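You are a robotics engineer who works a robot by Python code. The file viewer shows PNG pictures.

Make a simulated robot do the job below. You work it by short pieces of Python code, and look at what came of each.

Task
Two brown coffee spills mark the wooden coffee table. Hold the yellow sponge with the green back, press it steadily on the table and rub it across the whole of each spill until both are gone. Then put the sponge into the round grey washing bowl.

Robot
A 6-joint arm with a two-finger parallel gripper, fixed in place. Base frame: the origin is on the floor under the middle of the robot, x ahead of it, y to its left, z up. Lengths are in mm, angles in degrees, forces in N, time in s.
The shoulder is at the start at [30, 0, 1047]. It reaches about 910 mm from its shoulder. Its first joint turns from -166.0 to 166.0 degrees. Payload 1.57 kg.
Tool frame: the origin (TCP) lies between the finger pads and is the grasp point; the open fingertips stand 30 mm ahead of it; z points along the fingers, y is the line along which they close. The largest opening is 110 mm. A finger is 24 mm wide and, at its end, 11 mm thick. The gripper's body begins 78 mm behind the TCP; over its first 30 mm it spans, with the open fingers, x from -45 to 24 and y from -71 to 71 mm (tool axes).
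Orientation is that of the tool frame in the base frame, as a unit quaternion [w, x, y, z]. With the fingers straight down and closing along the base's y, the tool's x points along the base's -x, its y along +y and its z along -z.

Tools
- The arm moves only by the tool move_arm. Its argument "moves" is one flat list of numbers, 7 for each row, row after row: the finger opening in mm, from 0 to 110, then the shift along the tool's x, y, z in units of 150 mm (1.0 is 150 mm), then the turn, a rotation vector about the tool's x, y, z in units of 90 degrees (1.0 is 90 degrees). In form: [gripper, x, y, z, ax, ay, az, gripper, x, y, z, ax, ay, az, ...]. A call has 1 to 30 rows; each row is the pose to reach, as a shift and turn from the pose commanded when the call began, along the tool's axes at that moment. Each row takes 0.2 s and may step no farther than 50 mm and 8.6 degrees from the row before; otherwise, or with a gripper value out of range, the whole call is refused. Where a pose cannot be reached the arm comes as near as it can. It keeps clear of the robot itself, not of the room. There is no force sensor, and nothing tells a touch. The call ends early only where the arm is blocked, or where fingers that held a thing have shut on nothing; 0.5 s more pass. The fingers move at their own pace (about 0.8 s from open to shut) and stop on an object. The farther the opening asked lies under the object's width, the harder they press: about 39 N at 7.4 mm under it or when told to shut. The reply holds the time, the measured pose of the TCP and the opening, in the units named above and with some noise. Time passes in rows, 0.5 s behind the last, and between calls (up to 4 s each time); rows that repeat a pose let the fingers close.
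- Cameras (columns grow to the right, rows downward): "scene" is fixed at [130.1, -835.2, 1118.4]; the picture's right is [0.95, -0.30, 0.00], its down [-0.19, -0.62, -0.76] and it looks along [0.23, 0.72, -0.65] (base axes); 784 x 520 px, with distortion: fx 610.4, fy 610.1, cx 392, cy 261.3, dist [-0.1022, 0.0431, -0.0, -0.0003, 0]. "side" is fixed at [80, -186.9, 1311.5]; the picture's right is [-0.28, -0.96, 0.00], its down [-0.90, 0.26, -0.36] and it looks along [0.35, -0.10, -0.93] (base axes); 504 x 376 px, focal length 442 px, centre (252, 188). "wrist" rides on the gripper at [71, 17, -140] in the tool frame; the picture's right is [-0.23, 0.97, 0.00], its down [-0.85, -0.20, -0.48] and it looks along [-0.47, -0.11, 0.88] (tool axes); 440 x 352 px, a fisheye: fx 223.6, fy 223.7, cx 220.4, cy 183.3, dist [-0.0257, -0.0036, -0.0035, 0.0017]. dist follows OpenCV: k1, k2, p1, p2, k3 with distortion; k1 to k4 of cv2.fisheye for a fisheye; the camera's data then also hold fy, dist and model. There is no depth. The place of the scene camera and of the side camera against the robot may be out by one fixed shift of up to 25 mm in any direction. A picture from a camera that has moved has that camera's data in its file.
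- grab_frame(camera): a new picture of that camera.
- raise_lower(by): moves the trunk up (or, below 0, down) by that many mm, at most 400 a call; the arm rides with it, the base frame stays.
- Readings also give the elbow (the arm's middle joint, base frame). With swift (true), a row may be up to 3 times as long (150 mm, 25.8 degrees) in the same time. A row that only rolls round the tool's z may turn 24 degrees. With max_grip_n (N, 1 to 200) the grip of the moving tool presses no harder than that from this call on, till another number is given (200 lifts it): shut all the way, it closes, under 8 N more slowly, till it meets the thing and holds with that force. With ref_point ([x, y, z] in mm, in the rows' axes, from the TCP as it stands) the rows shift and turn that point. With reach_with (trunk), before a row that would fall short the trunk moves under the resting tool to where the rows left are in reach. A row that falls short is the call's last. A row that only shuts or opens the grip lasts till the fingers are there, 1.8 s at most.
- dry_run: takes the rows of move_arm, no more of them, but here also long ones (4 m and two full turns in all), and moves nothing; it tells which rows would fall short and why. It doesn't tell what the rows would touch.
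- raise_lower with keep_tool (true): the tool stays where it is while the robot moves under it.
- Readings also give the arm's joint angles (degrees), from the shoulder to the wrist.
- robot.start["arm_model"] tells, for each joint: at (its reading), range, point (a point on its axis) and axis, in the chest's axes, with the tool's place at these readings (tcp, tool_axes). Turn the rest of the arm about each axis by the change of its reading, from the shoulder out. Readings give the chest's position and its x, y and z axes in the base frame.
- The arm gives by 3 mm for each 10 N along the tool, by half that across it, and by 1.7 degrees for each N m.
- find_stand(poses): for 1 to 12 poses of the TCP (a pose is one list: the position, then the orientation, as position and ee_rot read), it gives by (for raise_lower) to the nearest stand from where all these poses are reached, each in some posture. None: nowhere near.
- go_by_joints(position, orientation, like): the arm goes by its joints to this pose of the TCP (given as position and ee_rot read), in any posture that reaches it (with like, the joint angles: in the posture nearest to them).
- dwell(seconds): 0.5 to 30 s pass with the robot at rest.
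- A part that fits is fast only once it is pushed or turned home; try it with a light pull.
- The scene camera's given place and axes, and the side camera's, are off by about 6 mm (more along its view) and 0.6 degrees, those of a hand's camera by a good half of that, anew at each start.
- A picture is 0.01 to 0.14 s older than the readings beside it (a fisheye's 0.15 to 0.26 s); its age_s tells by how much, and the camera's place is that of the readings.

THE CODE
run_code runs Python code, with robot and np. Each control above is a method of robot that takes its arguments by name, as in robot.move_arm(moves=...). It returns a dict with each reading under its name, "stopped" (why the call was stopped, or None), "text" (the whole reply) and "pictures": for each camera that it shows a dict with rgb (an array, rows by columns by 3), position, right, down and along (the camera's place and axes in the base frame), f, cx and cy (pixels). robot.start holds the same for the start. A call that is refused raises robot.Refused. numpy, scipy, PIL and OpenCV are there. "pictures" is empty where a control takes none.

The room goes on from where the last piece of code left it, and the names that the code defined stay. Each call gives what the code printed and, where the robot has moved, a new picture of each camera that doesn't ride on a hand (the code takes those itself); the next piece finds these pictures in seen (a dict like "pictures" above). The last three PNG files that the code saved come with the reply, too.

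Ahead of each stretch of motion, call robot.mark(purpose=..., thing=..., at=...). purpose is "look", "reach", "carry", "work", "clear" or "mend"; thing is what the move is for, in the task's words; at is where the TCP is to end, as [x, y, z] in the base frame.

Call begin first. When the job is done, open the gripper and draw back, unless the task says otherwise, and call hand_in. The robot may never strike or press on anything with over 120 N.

Request:
begin()

```text
The code runs in /workdir/runs/start0.
time_s: 0.0
position: [426.5, -85.5, 768.9]
ee_rot: [-0.001, 0.0, 1.0, -0.001]
finger_gap: 110.4
joint angles: [12.2, 39.4, 0.0, 117.4, -7.0, 26.9, -18.8]
elbow: [272.0, -50.4, 1287.5]
trunk travel left (down, up): [-40.0, 550.0]
chest position: [1.0, 0.2, 1046.2]
chest axes: [[1.0, 0.0, 0.0], [0.0, 1.0, 0.0], [0.0, 0.0, 1.0]]
at 0 s; pictures: scene, side
```

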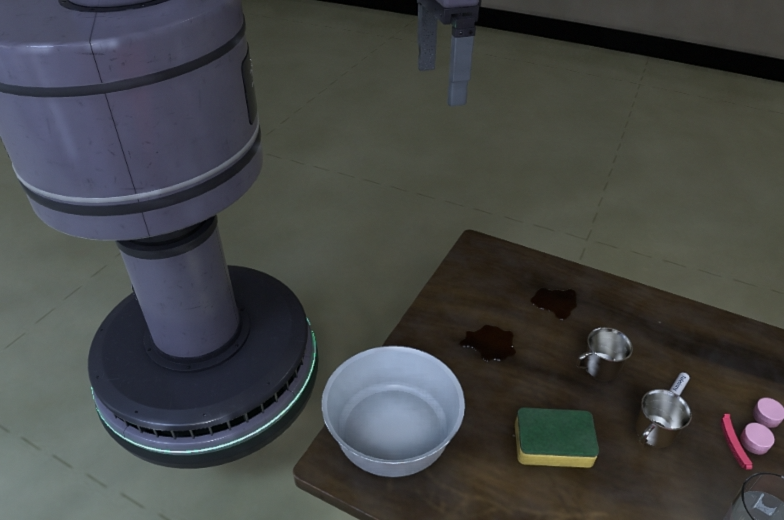

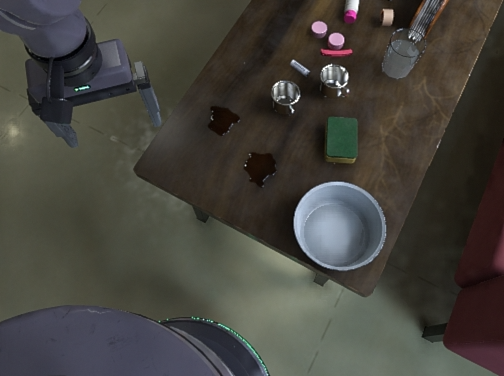

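```python
import cv2, json
from PIL import Image
s=robot.start
print({k:v for k,v in s.items() if k not in('pictures',)})
for k,p in s['pictures'].items():
    print(k,{a:b for a,b in p.items() if a!='rgb'})
w=robot.grab_frame(camera='wrist')
print(w['text'])
W0=w['pictures']['wrist']
print({a:b for a,b in W0.items() if a!='rgb'})
def save(p,name,sc=2,box=None):
    im=Image.fromarray(p['rgb'] if isinstance(p,dict) else p)
    if box: im=im.crop(box)
    im.resize((int(im.width*sc),int(im.height*sc)),Image.BICUBIC).save(name)
save(W0,'w.png',2)
save(s['pictures']['scene'],'sc.png',3,(280,200,784,520))
save(s['pictures']['side'],'si.png',4,(120,0,470,310))
```

```text
{'stopped': None, 'text': 'time_s: 0.0\nposition: [426.5, -85.5, 768.9]\nee_rot: [-0.001, 0.0, 1.0, -0.001]\nfinger_gap: 110.4\njoint angles: [12.2, 39.4, 0.0, 117.4, -7.0, 26.9, -18.8]\nelbow: [272.0, -50.4, 1287.5]\ntrunk travel left (down, up): [-40.0, 550.0]\nchest position: [1.0, 0.2, 1046.2]\nchest axes: [[1.0, 0.0, 0.0], [0.0, 1.0, 0.0], [0.0, 0.0, 1.0]]', 'time_s': 0.0, 'position': [426.5, -85.5, 768.9], 'ee_rot': [-0.001, 0.0, 1.0, -0.001], 'finger_gap': 110.4, 'joint angles': [12.2, 39.4, 0.0, 117.4, -7.0, 26.9, -18.8], 'elbow': [272.0, -50.4, 1287.5], 'trunk travel left (down, up)': [-40.0, 550.0], 'chest position': [1.0, 0.2, 1046.2], 'chest axes': [[1.0, 0.0, 0.0], [0.0, 1.0, 0.0], [0.0, 0.0, 1.0]], 'arm_model': {'at': [12.2, 39.38, 0.0, 117.36, -7.04, 26.9, -18.8], 'range': [[-164.0, 164.0], [-84.0, 118.0], [0.0, 0.0], [2.0, 147.0], [-164.0, 164.0], [-164.0, 164.0], [-172.0, 172.0]], 'point': [[30.0, 0.0, -161.9], [30.0, 0.0, 0.0], [93.8, -13.8, 79.6], [270.4, -52.0, 242.1], [342.3, -67.5, 163.4], [425.5, -85.5, -34.5], [425.5, -85.6, -104.5]], 'axis': [[0.0, 0.0, -1.0], [0.2112, 0.9774, 0.0],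 [0.0, 0.0, 0.0], [0.2112, 0.9774, 0.0], [0.3861, -0.0834, -0.9187], [0.2793, 0.8189, -0.5014], [0.0001, -0.0016, -1.0]], 'slides': [False, False, False, False, False, False, False], 'tcp': [425.5, -85.9, -277.5], 'tool_axes': [[-1.0, 0.0003, -0.0001], [0.0003, 1.0, -0.0016], [0.0001, -0.0016, -1.0]]}}
scene {'position': array([ 130.1, -835.2, 1118.4]), 'right': array([ 0.9546, -0.2978,  0.    ]), 'down': array([-0.1948, -0.6244, -0.7564]), 'along': array([ 0.2252,  0.7221, -0.6541]), 'f': 610.4, 'cx': 392.0, 'cy': 261.3, 'fy': 610.1, 'dist': array([-0.1022,  0.0431, -0.    , -0.0003,  0.    ]), 'model': 'radial', 'age_s': 0.039}
wrist {'position': array([354.5, -68. , 908.1]), 'right': array([ 0.2277,  0.9738, -0.0018]), 'down': array([ 0.8549, -0.199 ,  0.4791]), 'along': array([ 0.4662, -0.1107, -0.8778]), 'f': 223.6, 'cx': 220.4, 'cy': 183.3, 'fy': 223.7, 'dist': array([-0.0257, -0.0036, -0.0035,  0.0017]), 'model': 'fisheye', 'age_s': 0.202}
side {'position': array([  80. , -186.9, 1311.5]), 'right': array([-0.2761, -0.9611,  0.    ]), 'down': array([-0.8965,  0.2576, -0.3604]), 'along': array([ 0.3464, -0.0995, -0.9328]), 'f': 441.8, 'cx': 252.0, 'cy': 188.0, 'age_s': 0.049}
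taken
{'position': array([354.5, -68. , 908.1]), 'right': array([ 0.2277,  0.9738, -0.0018]), 'down': array([ 0.8549, -0.199 ,  0.4791]), 'along': array([ 0.4662, -0.1107, -0.8778]), 'f': 223.6, 'cx': 220.4, 'cy': 183.3, 'fy': 223.7, 'dist': array([-0.0257, -0.0036, -0.0035,  0.0017]), 'model': 'fisheye', 'age_s': 0.202}
at 0 s; pictures: w.png, sc.png, si.png
```

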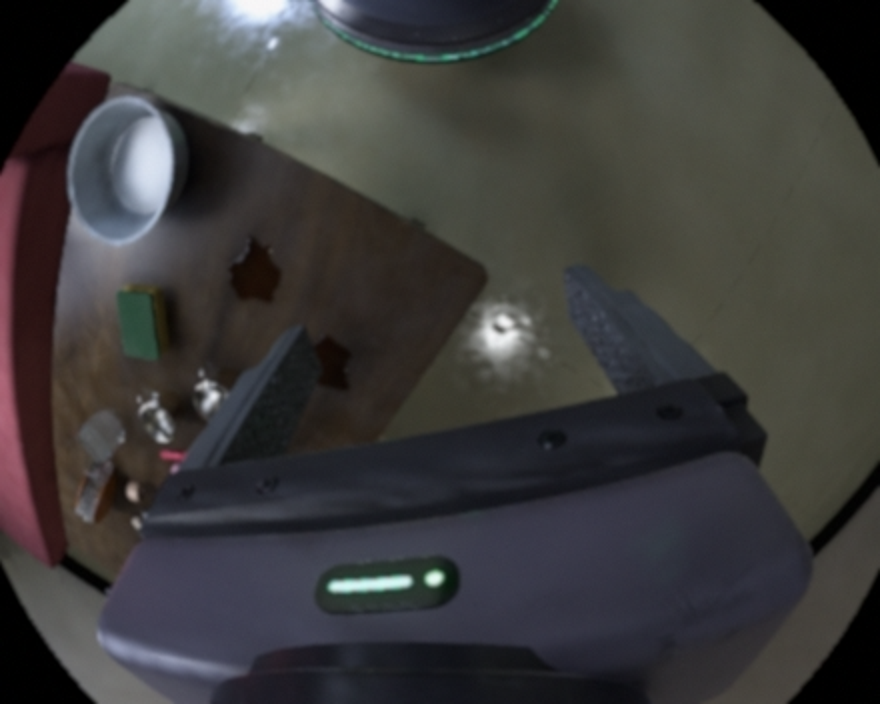

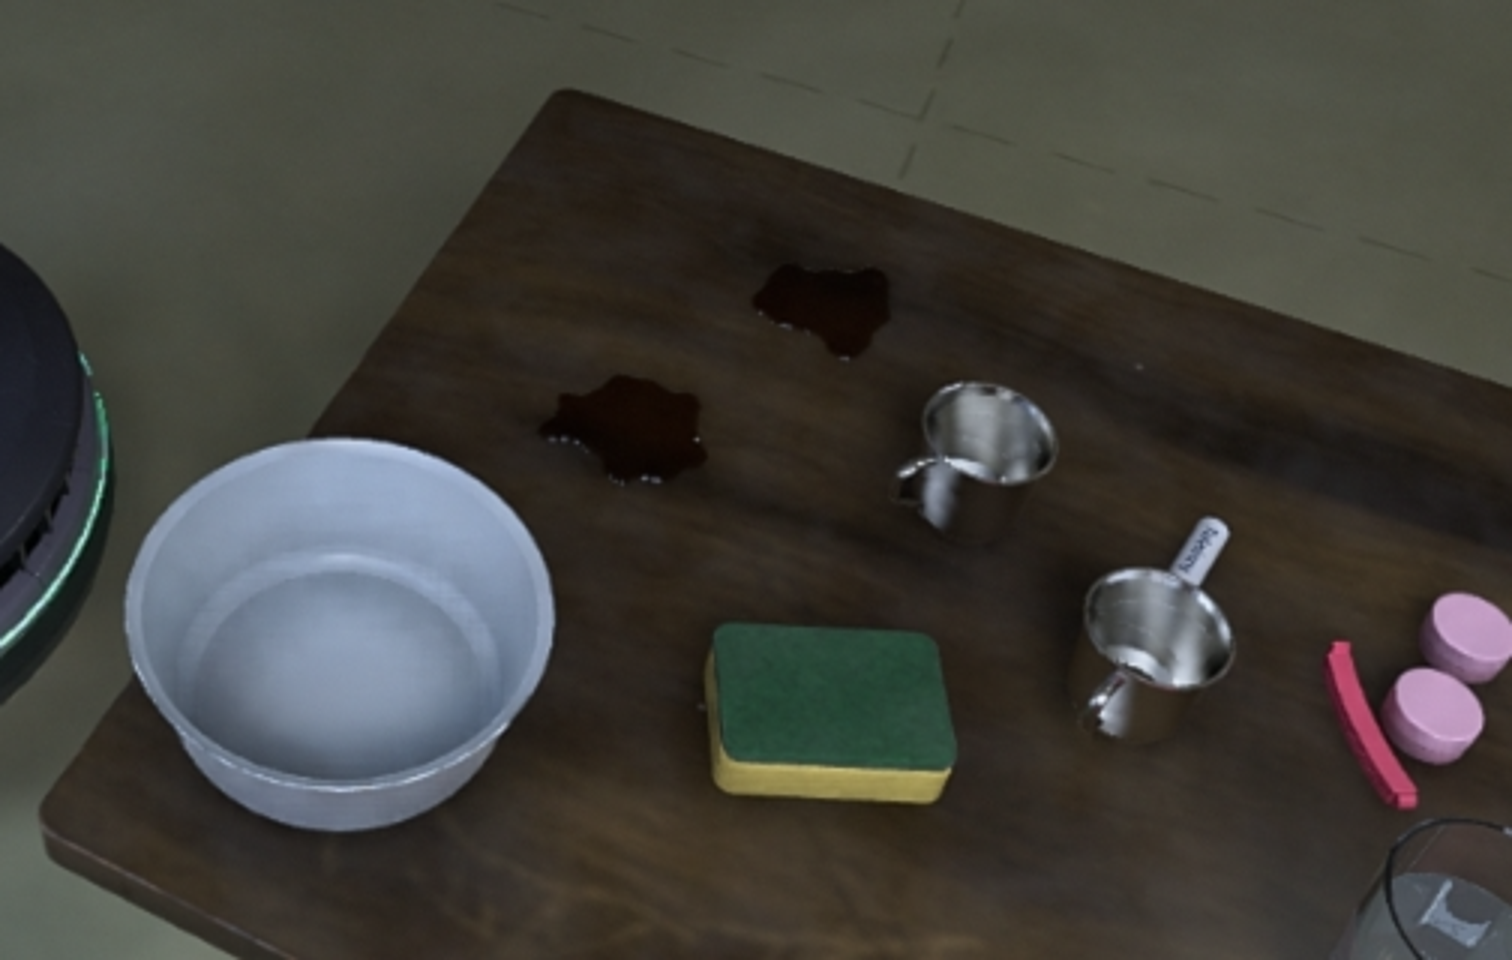

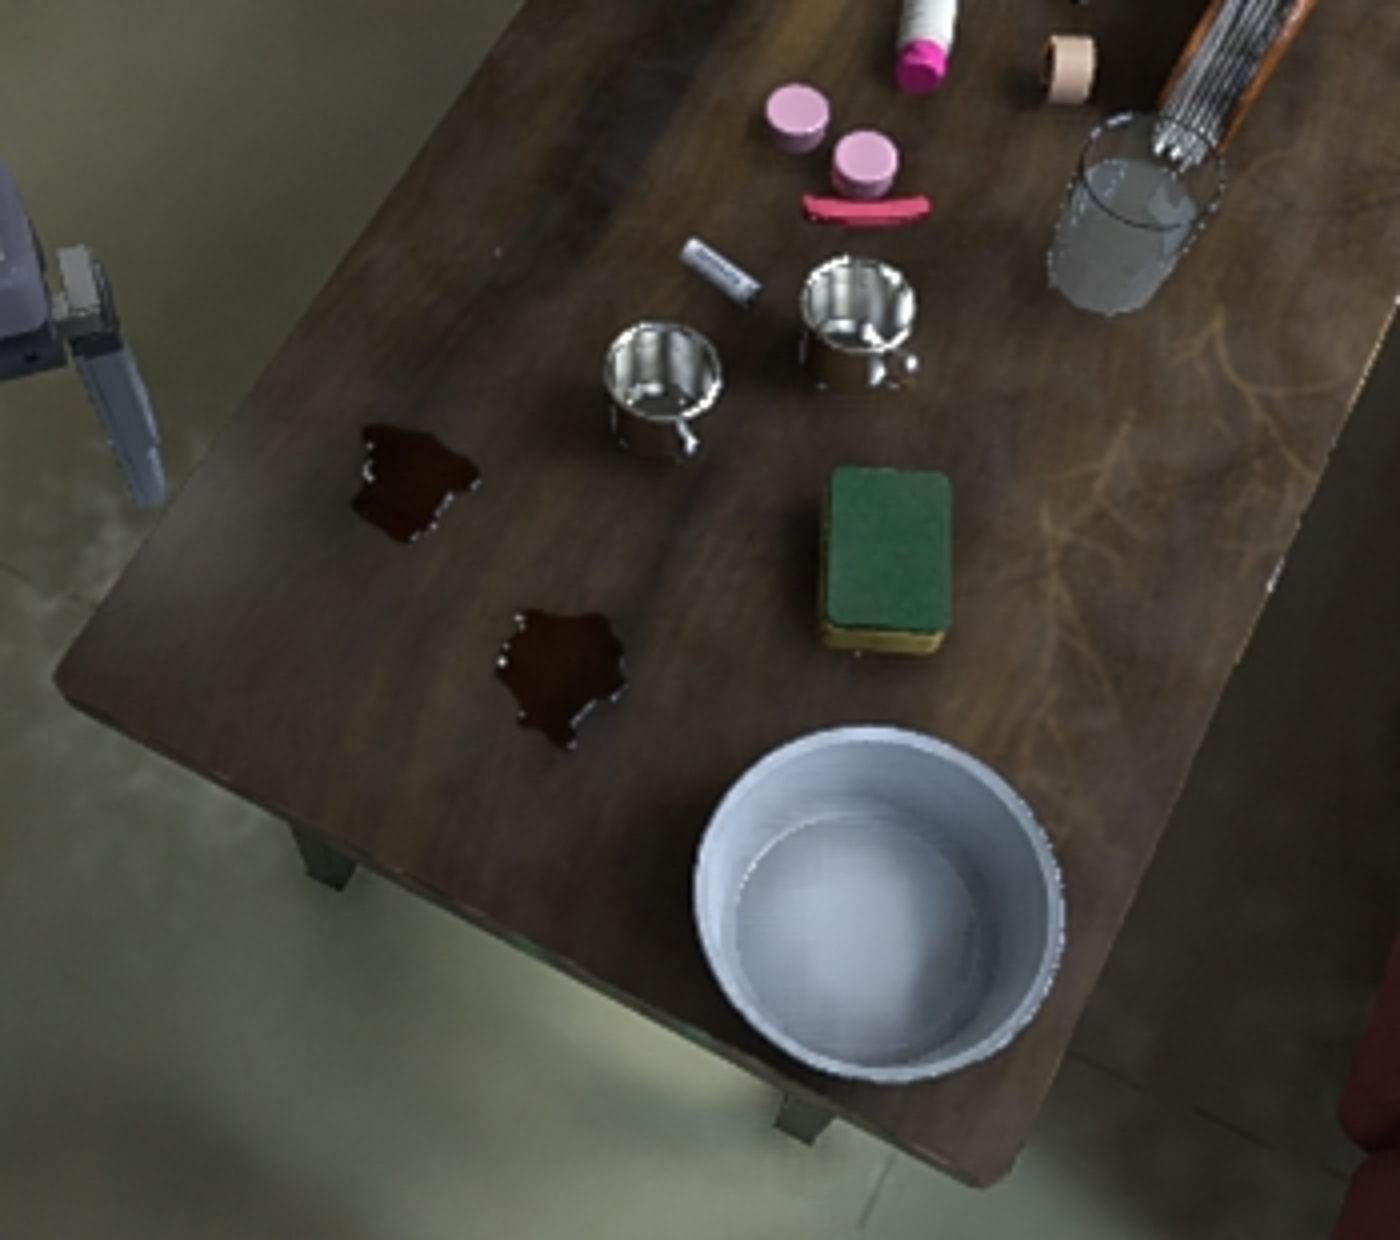

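```python
from scipy.spatial.transform import Rotation as Rot
from scipy.optimize import least_squares
np.set_printoptions(precision=1,suppress=True)
def avg(cam,n=6):
    ps=[robot.grab_frame(camera=cam)['pictures'][cam] for i in range(n)]
    p=dict(ps[-1]); p['rgb']=np.mean([q['rgb'].astype(float) for q in ps],0).round().astype(np.uint8)
    for k in('position','right','down','along'): p[k]=np.mean([q[k] for q in ps],0)
    return p
def Km(p): return np.array([[p['f'],0,p['cx']],[0,p.get('fy',p['f']),p['cy']],[0,0,1.]])
def Rm(p): return np.array([p['right'],p['down'],p['along']])
def ray(p,uv):
    uv=np.array(uv,float).reshape(-1,1,2)
    if p.get('model')=='fisheye': x=cv2.fisheye.undistortPoints(uv,Km(p),np.array(p['dist'],float))
    else: x=cv2.undistortPoints(uv,Km(p),np.array(p.get('dist',np.zeros(5)),float))
    x=x.reshape(-1,2); d=np.c_[x,np.ones(len(x))]@Rm(p)
    return d/np.linalg.norm(d,axis=1)[:,None]
def proj(p,X):
    X=(np.array(X,float).reshape(-1,3)-p['position'])@Rm(p).T
    if p.get('model')=='fisheye': u,_=cv2.fisheye.projectPoints(X.reshape(-1,1,3),np.zeros(3),np.zeros(3),Km(p),np.array(p['dist'],float))
    else: u,_=cv2.projectPoints(X,np.zeros(3),np.zeros(3),Km(p),np.array(p.get('dist',np.zeros(5)),float))
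    return u.reshape(-1,2)
def onz(p,uv,z):
    d=ray(p,uv); t=(z-p['position'][2])/d[:,2]; return p['position']+d*t[:,None]
def tri(obs):
    A=np.zeros((3,3));b=np.zeros(3)
    for p,uv in obs:
        d=ray(p,uv)[0];M=np.eye(3)-np.outer(d,d);A+=M;b+=M@p['position']
    X=np.linalg.solve(A,b)
    return X,[ (proj(p,X)[0]-uv).round(1) for p,uv in obs]
SC0,SI0,W0=avg('scene'),avg('side'),avg('wrist')
sc=lambda x,y:np.array([280+x/3-.5,200+y/3-.5])
si=lambda x,y:np.array([120+x/4-.5,y/4-.5])
wr=lambda x,y:np.array([x/2-.5,y/2-.5])
F={'corner1':(sc(562,88),si(55,678),wr(487,272)),
'corner2':(sc(41,812),si(998,1180),None),
'spillA':(sc(832,303),si(412,480),None),
'spillB':(sc(632,426),si(562,668),wr(256,273)),
'spAtip':(sc(848,358),si(480,474),None),
'spBtip':(sc(540,432),si(567,747),wr(251,237)),
'sponge':(sc(834,694),si(888,549),wr(138,324)),
'cup1':(sc(990,433),si(663,371),None),
'cup2':(sc(1159,628),si(858,304),None),
'bowl':(sc(341,606),si(878,902),None),
'speck':(sc(1138,367),si(497,252),None),
'speck2':(sc(701,706),si(857,654),None),
'pink':(sc(1437,709),si(866,156),None),
}
for k,v in F.items():
    print(k,*tri([(SC0,v[0]),(SI0,v[1])]))
    if v[2] is not None:
        print('   sc+w',*tri([(SC0,v[0]),(W0,v[2])]));print('   si+w',*tri([(SI0,v[1]),(W0,v[2])]))
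tips=np.array([[426+dx,-85.7+dy,739] for dy in(-66,-55,55,66) for dx in(-12,12)])
def overlay(p,X,name,sc_,box,gam=1):
    a=(255*(p['rgb']/255.)**gam).astype(np.uint8)
    im=Image.fromarray(a).crop(box); im=np.array(im.resize((im.width*sc_,im.height*sc_),Image.BICUBIC))
    if X is not None:
      for u in proj(p,X): cv2.circle(im,tuple(((u+.5-box[:2])*sc_).round().astype(int).tolist()),2,(255,0,0),-1)
    Image.fromarray(im).save(name)
overlay(SC0,tips,'a.png',8,(390,0,510,120),.7);overlay(SI0,tips,'b.png',6,(20,40,190,160),.7);overlay(W0,tips,'c.png',4,(20,20,340,280),.7)
```

```text
corner1 [515.4 -47.3 445.1] [array([-0.8,  0.4]), array([-0.1, -0.7])]
   sc+w [504.4 -54.4 450.9] [array([-4.7,  1.3]), array([-0.,  4.])]
   si+w [477.3 -56.7 514.9] [array([-0.8,  0.9]), array([-0.9,  0.9])]
corner2 [ 129.4 -432.8  452.5] [array([-1.1,  0.3]), array([-0.3, -0.7])]
spillA [ 579.6 -261.5  446. ] [array([-1.2,  0.6]), array([-0.1, -0.9])]
spillB [ 444.1 -309.1  447.7] [array([-0.4,  0.2]), array([-0.1, -0.3])]
   sc+w [ 439.1 -307.   445.2] [array([-4.3,  1. ]), array([0.1, 2.8])]
   si+w [ 436.3 -305.2  452.1] [array([-0.8,  2.6]), array([-0.8,  2.4])]
spAtip [ 570.5 -298.7  445.6] [array([ 0., -0.]), array([0. , 0.1])]
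spBtip [ 399.9 -298.9  447.4] [array([-0.4,  0.2]), array([-0.1, -0.3])]
   sc+w [ 395.9 -296.9  445.7] [array([-3.5,  0.6]), array([0. , 2.3])]
   si+w [ 393.9 -295.5  452. ] [array([-0.8,  2. ]), array([-0.8,  1.8])]
sponge [ 450.8 -491.2  475.1] [array([-0.4,  0.2]), array([-0. , -0.2])]
   sc+w [ 444.6 -489.3  471.6] [array([-6. ,  1.8]), array([0.2, 3. ])]
   si+w [ 442.8 -487.2  475.6] [array([-0.5,  3.4]), array([-0.4,  2.8])]
cup1 [ 574.2 -403.3  499.2] [array([-0.1,  0. ]), array([-0., -0.])]
cup2 [ 584.7 -518.4  499. ] [array([ 0.6, -0.3]), array([0. , 0.4])]
bowl [ 262.7 -410.   507.6] [array([-1.2,  0.5]), array([-0.3, -0.8])]
speck [ 714.  -348.7  442.8] [array([ 0., -0.]), array([0. , 0.1])]
speck2 [ 408.  -463.6  446.8] [array([-0.1,  0. ]), array([-0., -0.])]
pink [ 703.8 -573.4  461.2] [array([ 1.5, -0.7]), array([0. , 0.9])]
at 0 s; pictures: a.png, b.png, c.png
```

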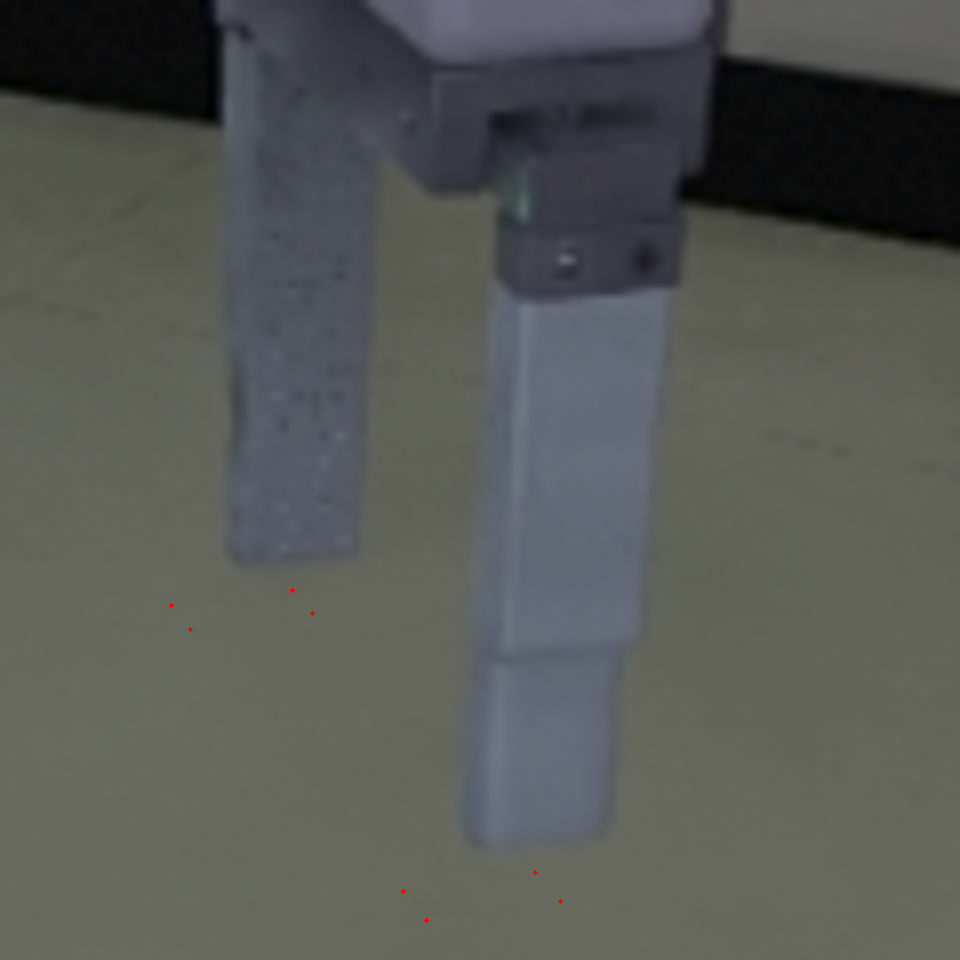

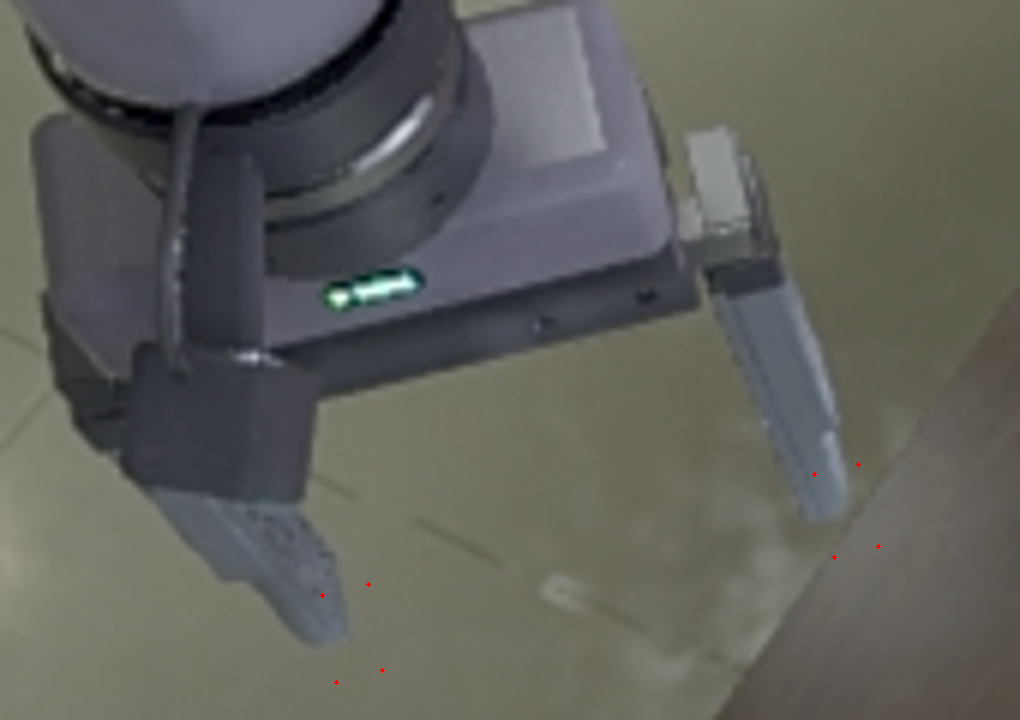

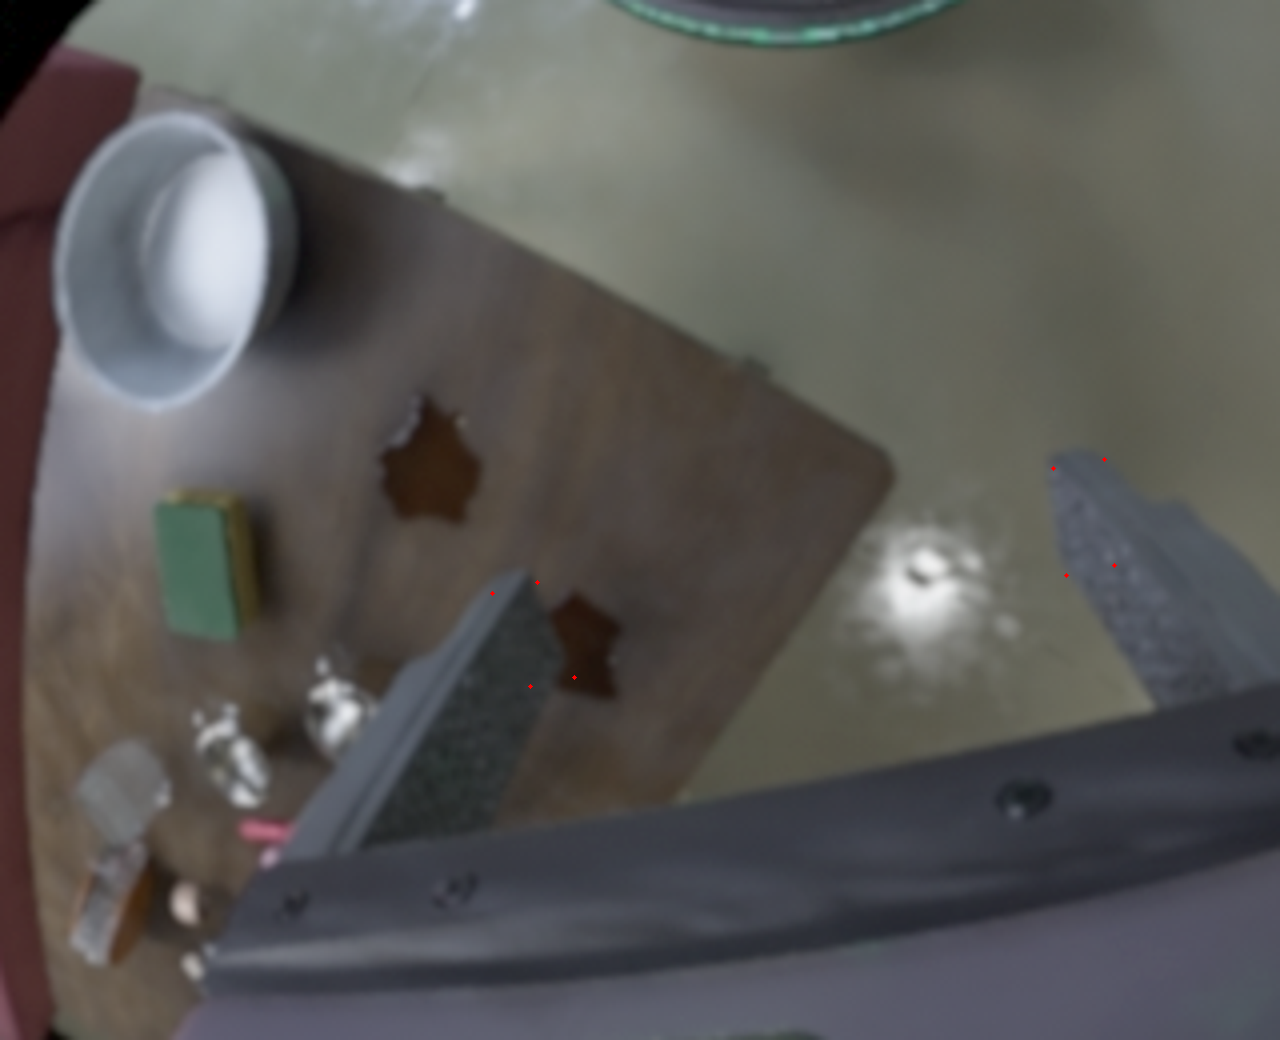

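```python
a_=lambda x,y:np.array([390+x/8-.5,y/8-.5]); b_=lambda x,y:np.array([20+x/6-.5,40+y/6-.5]); c_=lambda x,y:np.array([20+x/4-.5,20+y/4-.5])
print(tri([(SC0,a_(231,569)),(SI0,b_(351,638))]),[414,-30.7,739])
print(tri([(SC0,a_(482,853)),(SI0,b_(848,515))]),[414,-151.7,739])
def Rtool(yaw,tilt,roll=0):
    # yaw about z ; tilt>0: fingers point outward along the yawed +x
    return Rot.from_euler('z',yaw,degrees=True)*Rot.from_euler('y',-tilt,degrees=True)*Rot.from_euler('x',roll,degrees=True)*Rot.from_matrix(np.diag([-1.,1,-1]))
def quat(R): q=R.as_quat(); return [float(q[3]),float(q[0]),float(q[1]),float(q[2])]
def fromq(q): return Rot.from_quat([q[1],q[2],q[3],q[0]])
for tilt in (0,8,12,16,20,25):
    R=Rtool(-16,tilt)
    print(tilt,R.apply([0,0,1]).round(2),robot.find_stand(poses=[[442-25*np.sin(np.radians(tilt)),-490,478]+quat(R)])['text'])
for P in ([572,-262,475],[630,-262,475],[436,-308,475],[255,-410,480]):
  for tilt in (0,16,20):
    print(P,tilt,robot.find_stand(poses=[P+quat(Rtool(-16,tilt))])['text'])
def topview(p,z,x0=100,x1=800,y0=-700,y1=0,s=1.5,gam=.7):
    xs=np.arange(x1,x0,-1/s);ys=np.arange(y1,y0,-1/s)
    X,Y=np.meshgrid(xs,ys,indexing='ij')
    u=proj(p,np.c_[X.ravel(),Y.ravel(),np.full(X.size,z)]).reshape(*X.shape,2).astype(np.float32)
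    return cv2.remap((255*(p['rgb']/255.)**gam).astype(np.uint8),u[...,0],u[...,1],cv2.INTER_CUBIC)
overlay(SC0,None,'a.png',6,(440,270,650,480),.6);overlay(SI0,None,'b.png',7,(195,70,375,200),.6);overlay(W0,None,'c.png',8,(45,105,190,215),.6)
```

```text
(array([421.5, -27. , 747.2]), [array([-1. ,  0.6]), array([-0.2, -1.1])]) [414, -30.7, 739]
(array([ 423. , -147.1,  746.3]), [array([-1.6,  1. ]), array([-0.3, -1.7])]) [414, -151.7, 739]
0 [ 0.  0. -1.] by: None
8 [ 0.1 -0.  -1. ] by: None
12 [ 0.2 -0.1 -1. ] by: None
16 [ 0.3 -0.1 -1. ] by: None
20 [ 0.3 -0.1 -0.9] by: None
25 [ 0.4 -0.1 -0.9] by: None
[572, -262, 475] 0 by: None
[572, -262, 475] 16 by: None
[572, -262, 475] 20 by: 0.0
[630, -262, 475] 0 by: None
[630, -262, 475] 16 by: None
[630, -262, 475] 20 by: None
[436, -308, 475] 0 by: 0.0
[436, -308, 475] 16 by: 0.0
[436, -308, 475] 20 by: 0.0
[255, -410, 480] 0 by: 0.0
[255, -410, 480] 16 by: 0.0
[255, -410, 480] 20 by: 0.0
at 0 s; pictures: scene, side, a.png, b.png, c.png
```

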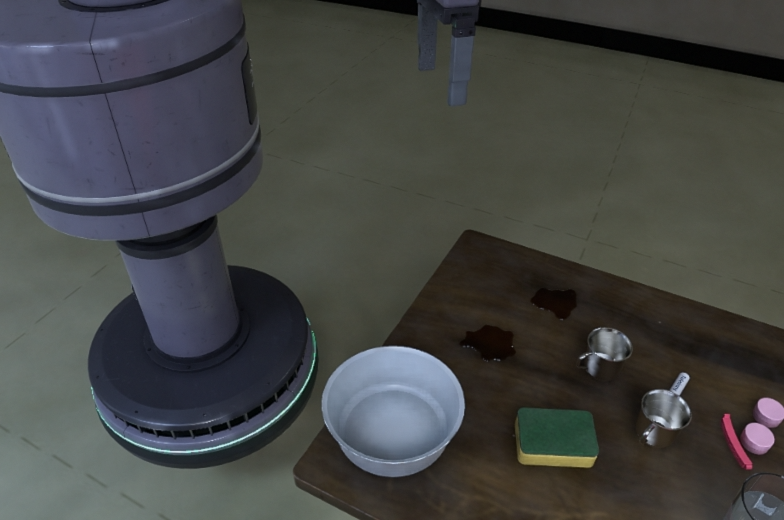

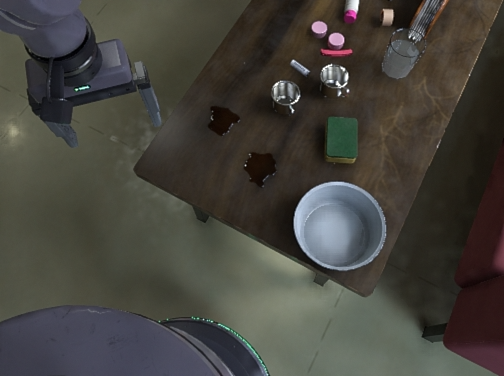

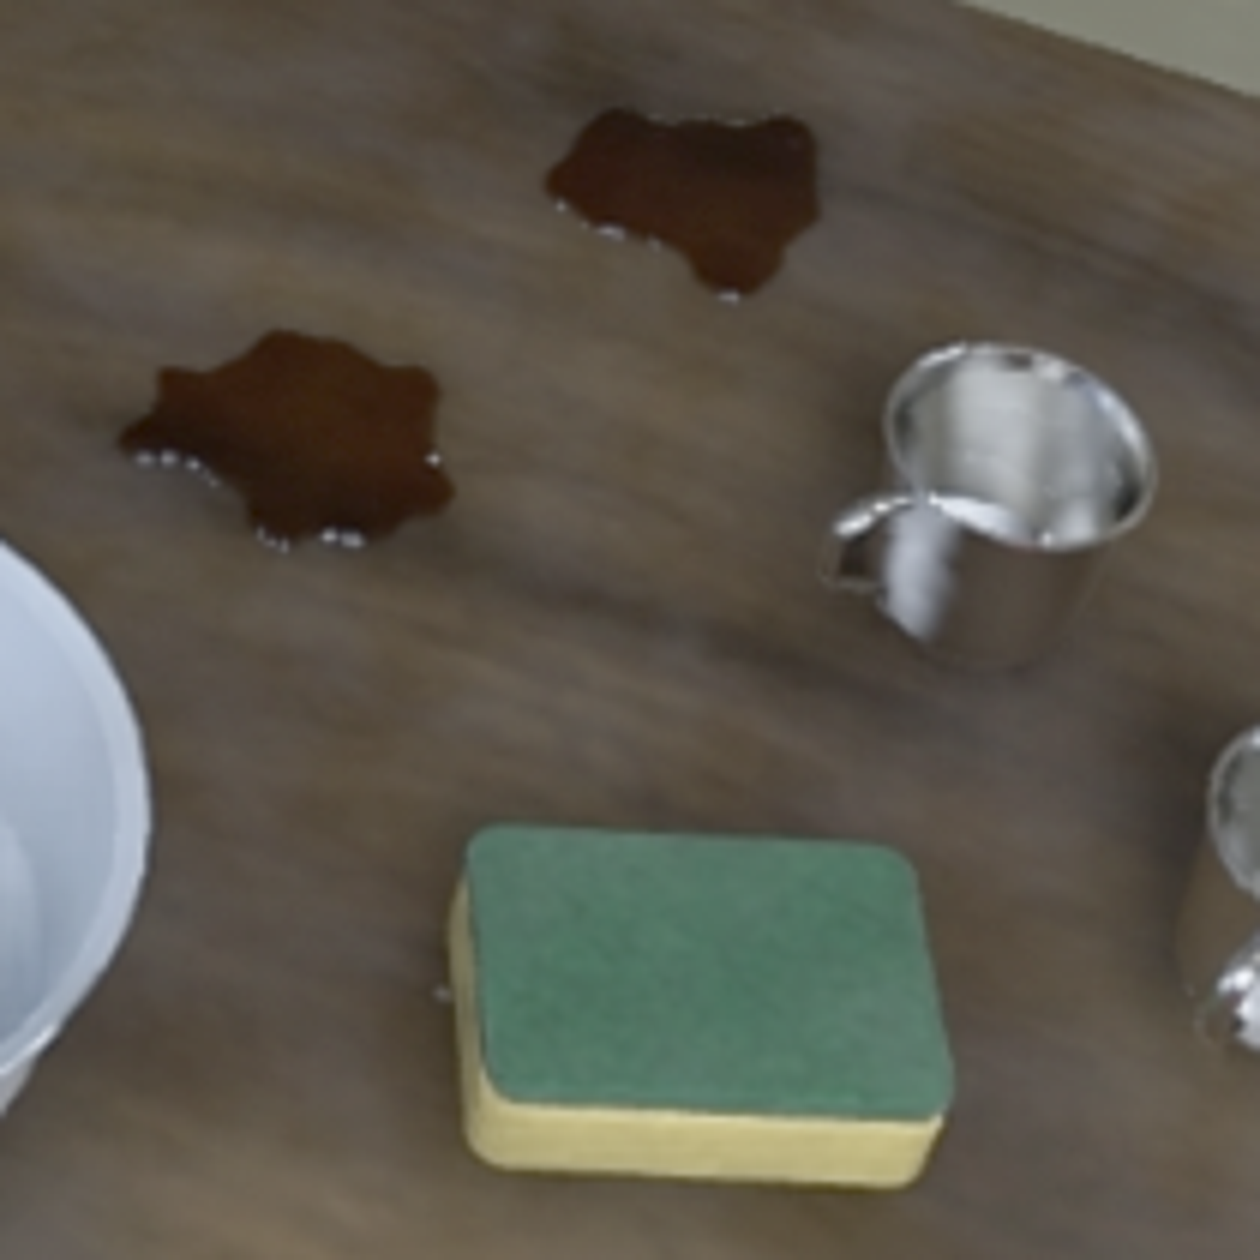

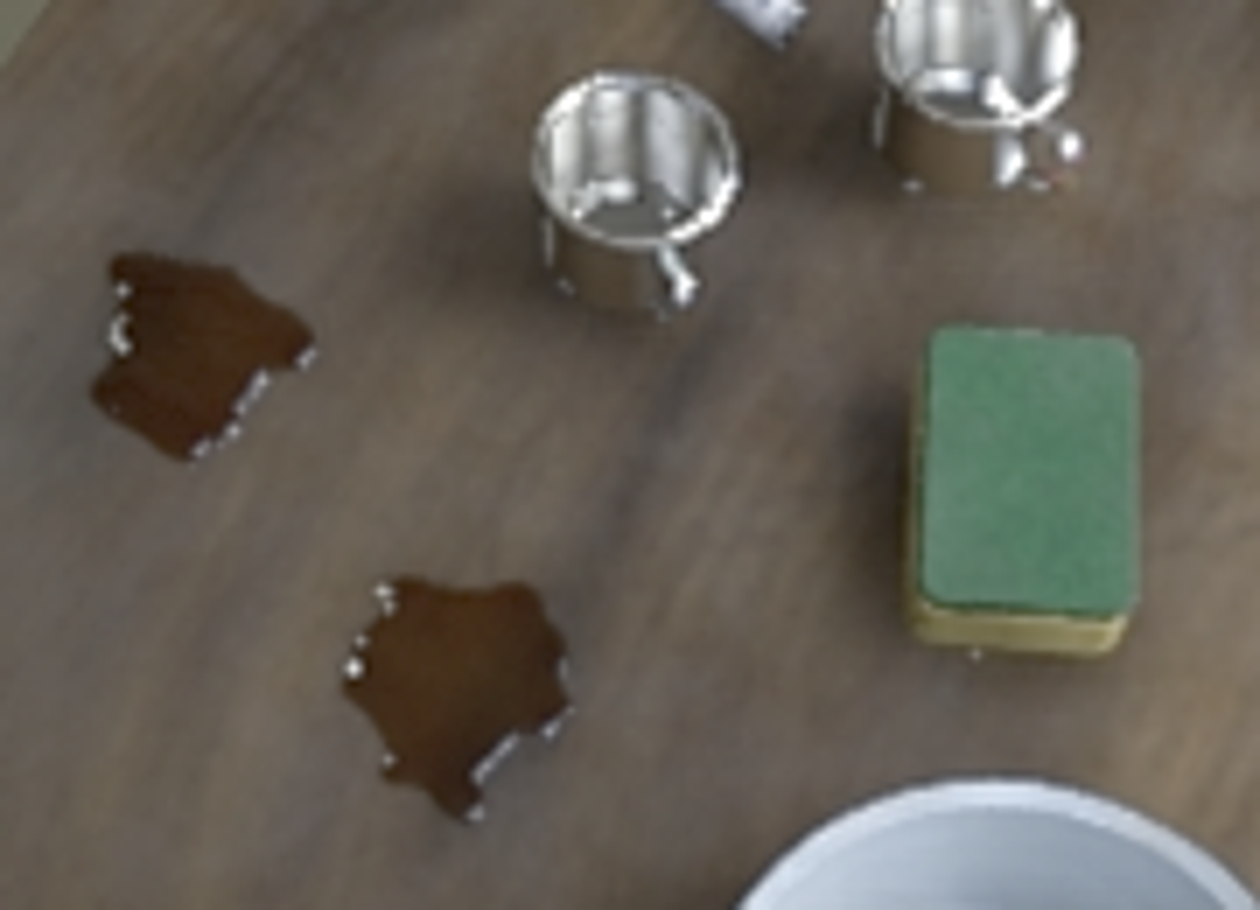

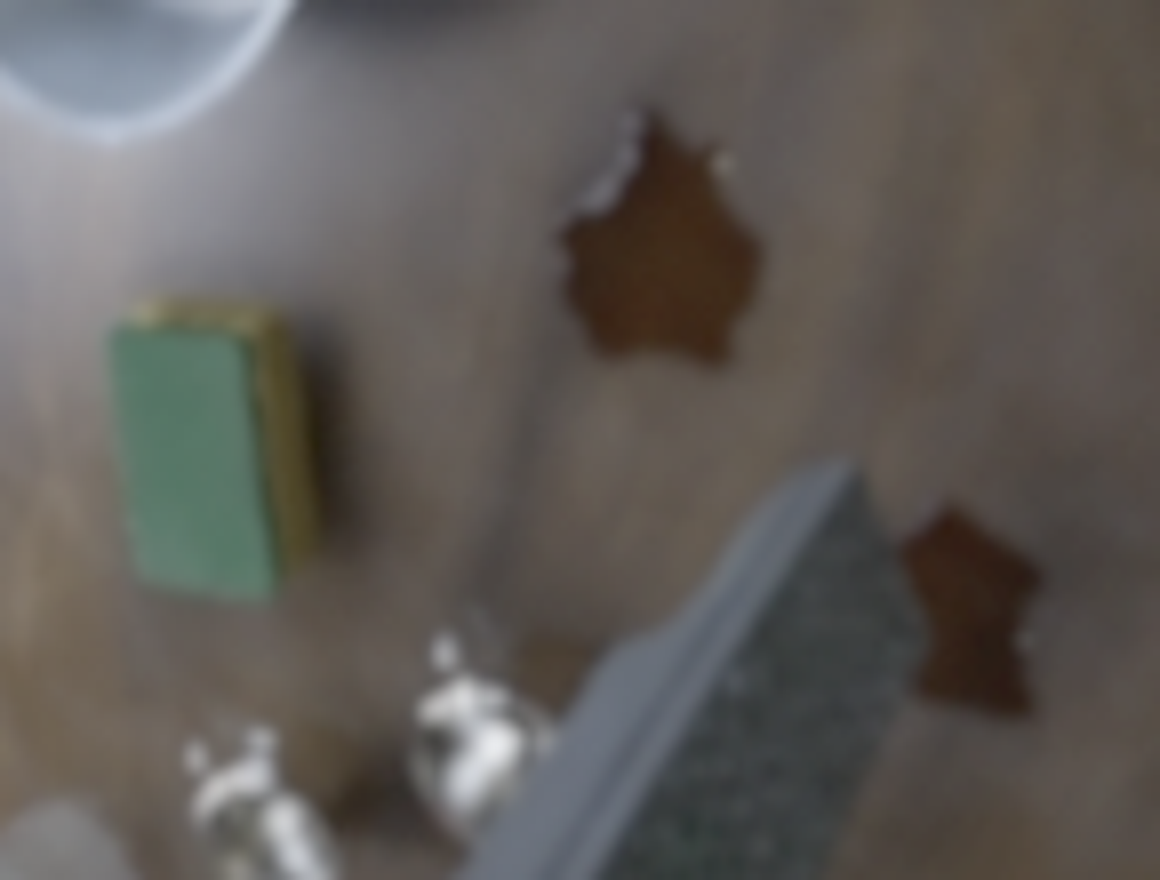

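```python
AM=s['arm_model']; q0=np.array(AM['at']); PT=np.array(AM['point']); AX=np.array(AM['axis']); RG=np.array(AM['range'])
IDX=[0,1,3,4,5,6]
def fk(q,cz=1046.2,pts=False):
    R=np.eye(3);t=np.zeros(3);out=[]
    for i in IDX:
        Ri=Rot.from_rotvec(AX[i]/np.linalg.norm(AX[i])*np.radians(q[i]-q0[i])).as_matrix()
        out.append(R@PT[i]+t+[1,0.2,cz])
        t=R@(PT[i]-Ri@PT[i])+t;R=R@Ri
    P=R@np.array(AM['tcp'])+t+[1,0.2,cz]
    if pts: return np.array(out+[P])
    return P,Rot.from_matrix(R@np.array(AM['tool_axes']).T)
def ik(P,R,qi,cz=1046.2):
    def f(x):
        q=np.zeros(7);q[IDX]=x;p,r=fk(q,cz)
        return np.r_[p-P,300*(r*R.inv()).as_rotvec()]
    r=least_squares(f,np.clip(np.array(qi)[IDX],RG[IDX,0]+.01,RG[IDX,1]-.01),bounds=(RG[IDX,0],RG[IDX,1]),max_nfev=60)
    q=np.zeros(7);q[IDX]=r.x
    return q,np.linalg.norm(r.fun)
P0=np.array([426.5,-85.7,768.8]);R0=Rtool(0,0)
def rel(P,R,g,Pc,Rc): return [float(g)]+(Rc.inv().apply(np.array(P)-Pc)/150).tolist()+(np.degrees((Rc.inv()*R).as_rotvec())/90).tolist()
for tilt in (10,15,20,25,30,35,40,45):
    R=Rtool(-16,tilt); P=np.array([443,-493,457])-20*R.apply([0,0,1])
    print(tilt,P,ik(P,R,q0),ik(P,R,q0,1006.2),robot.find_stand(poses=[P.tolist()+quat(R)])['text'])
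    print('    ',robot.dry_run(moves=rel(P,R,110,P0,R0))['text'])
```

```text
10 [ 439.7 -492.   476.7] (array([ 52.5, 113. ,   0. ,  12.7,  -5.4,  51.7, -55.4]), np.float64(21.54114029722284)) (array([ 52.5, 109.7,   0. ,  12.7,  -7.6,  57.5, -56.5]), np.float64(6.09221325387016)) by: None
     would fall short: row 1 (row 1: the arm is stretched; short by 32.0 mm and 1.0 degrees; no clear posture reaches the last pose from here; with reach_with the robot looks for a place from which the rows are in reach)
15 [ 438.  -491.6  476.3] (array([  53.8,  113.9,    0. ,   12.6, -153.8,  -48.1,  145.5]), np.float64(10.609942158078248)) (array([  53.9,  102.9,    0. ,   28.7, -153.6,  -43.5,  142.3]), np.float64(5.454465459150897e-13)) by: None
     would fall short: row 1 (row 1: the arm is stretched; short by 16.0 mm and 1.0 degrees; no clear posture reaches the last pose from here; it does with the tool turned by [-26.0, -15.0, -5.0] degrees about the base axes; with reach_with the robot looks for a place from which the rows are in reach)
20 [ 436.4 -491.1  475.8] (array([  55.2,  114.9,    0. ,   12.6, -148.1,  -44.6,  138. ]), np.float64(0.9611424134661644)) (array([  55.2,   98.8,    0. ,   39.8, -144.5,  -32.8,  126.7]), np.float64(2.2286598186592587e-13)) by: None
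     every row is in reach
25 [ 434.9 -490.7  475.1] (array([  56.6,  107.6,    0. ,   30.6, -134.9,  -31.4,  116.3]), np.float64(3.8121891255574053e-13)) (array([  56.6,   97. ,    0. ,   46.5, -128.9,  -26.8,  107.1]), np.float64(5.707754700755535e-13)) by: None
     every row is in reach
30 [ 433.4 -490.2  474.3] (array([  58. ,  106. ,    0. ,   37.2, -116.6,  -27.4,   94.8]), np.float64(2.001947625314575e-13)) (array([  58. ,   96.4,    0. ,   50.9, -108.6,  -25. ,   84.9]), np.float64(2.7748864139180065e-13)) by: None
     every row is in reach
35 [ 432.  -489.8  473.4] (array([ 59.4, 105.9,   0. ,  40.8, -97.5, -27.8,  75.1]), np.float64(4.4963648072386686e-13)) (array([ 59.4,  96.7,   0. ,  53.8, -89.2, -27. ,  65.6]), np.float64(2.2637940100989207e-12)) by: None
     every row is in reach
40 [ 430.6 -489.5  472.3] (array([ 60.8, 106.8,   0. ,  42.3, -82.2, -31.2,  60.8]), np.float64(1.7677389393026947e-13)) (array([ 60.8,  97.7,   0. ,  55.3, -74.6, -31.5,  52.5]), np.float64(1.790460471269653e-13)) by: None
     every row is in reach
45 [ 429.4 -489.1  471.1] (array([ 62.2, 108.7,   0. ,  42.2, -71.5, -36.1,  52.1]), np.float64(3.076843218344068e-13)) (array([ 62.2,  99.3,   0. ,  55.7, -64.6, -37.2,  44.6]), np.float64(5.065741520945506e-13)) by: None
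     every row is in reach
at 0 s; pictures: scene, side
```

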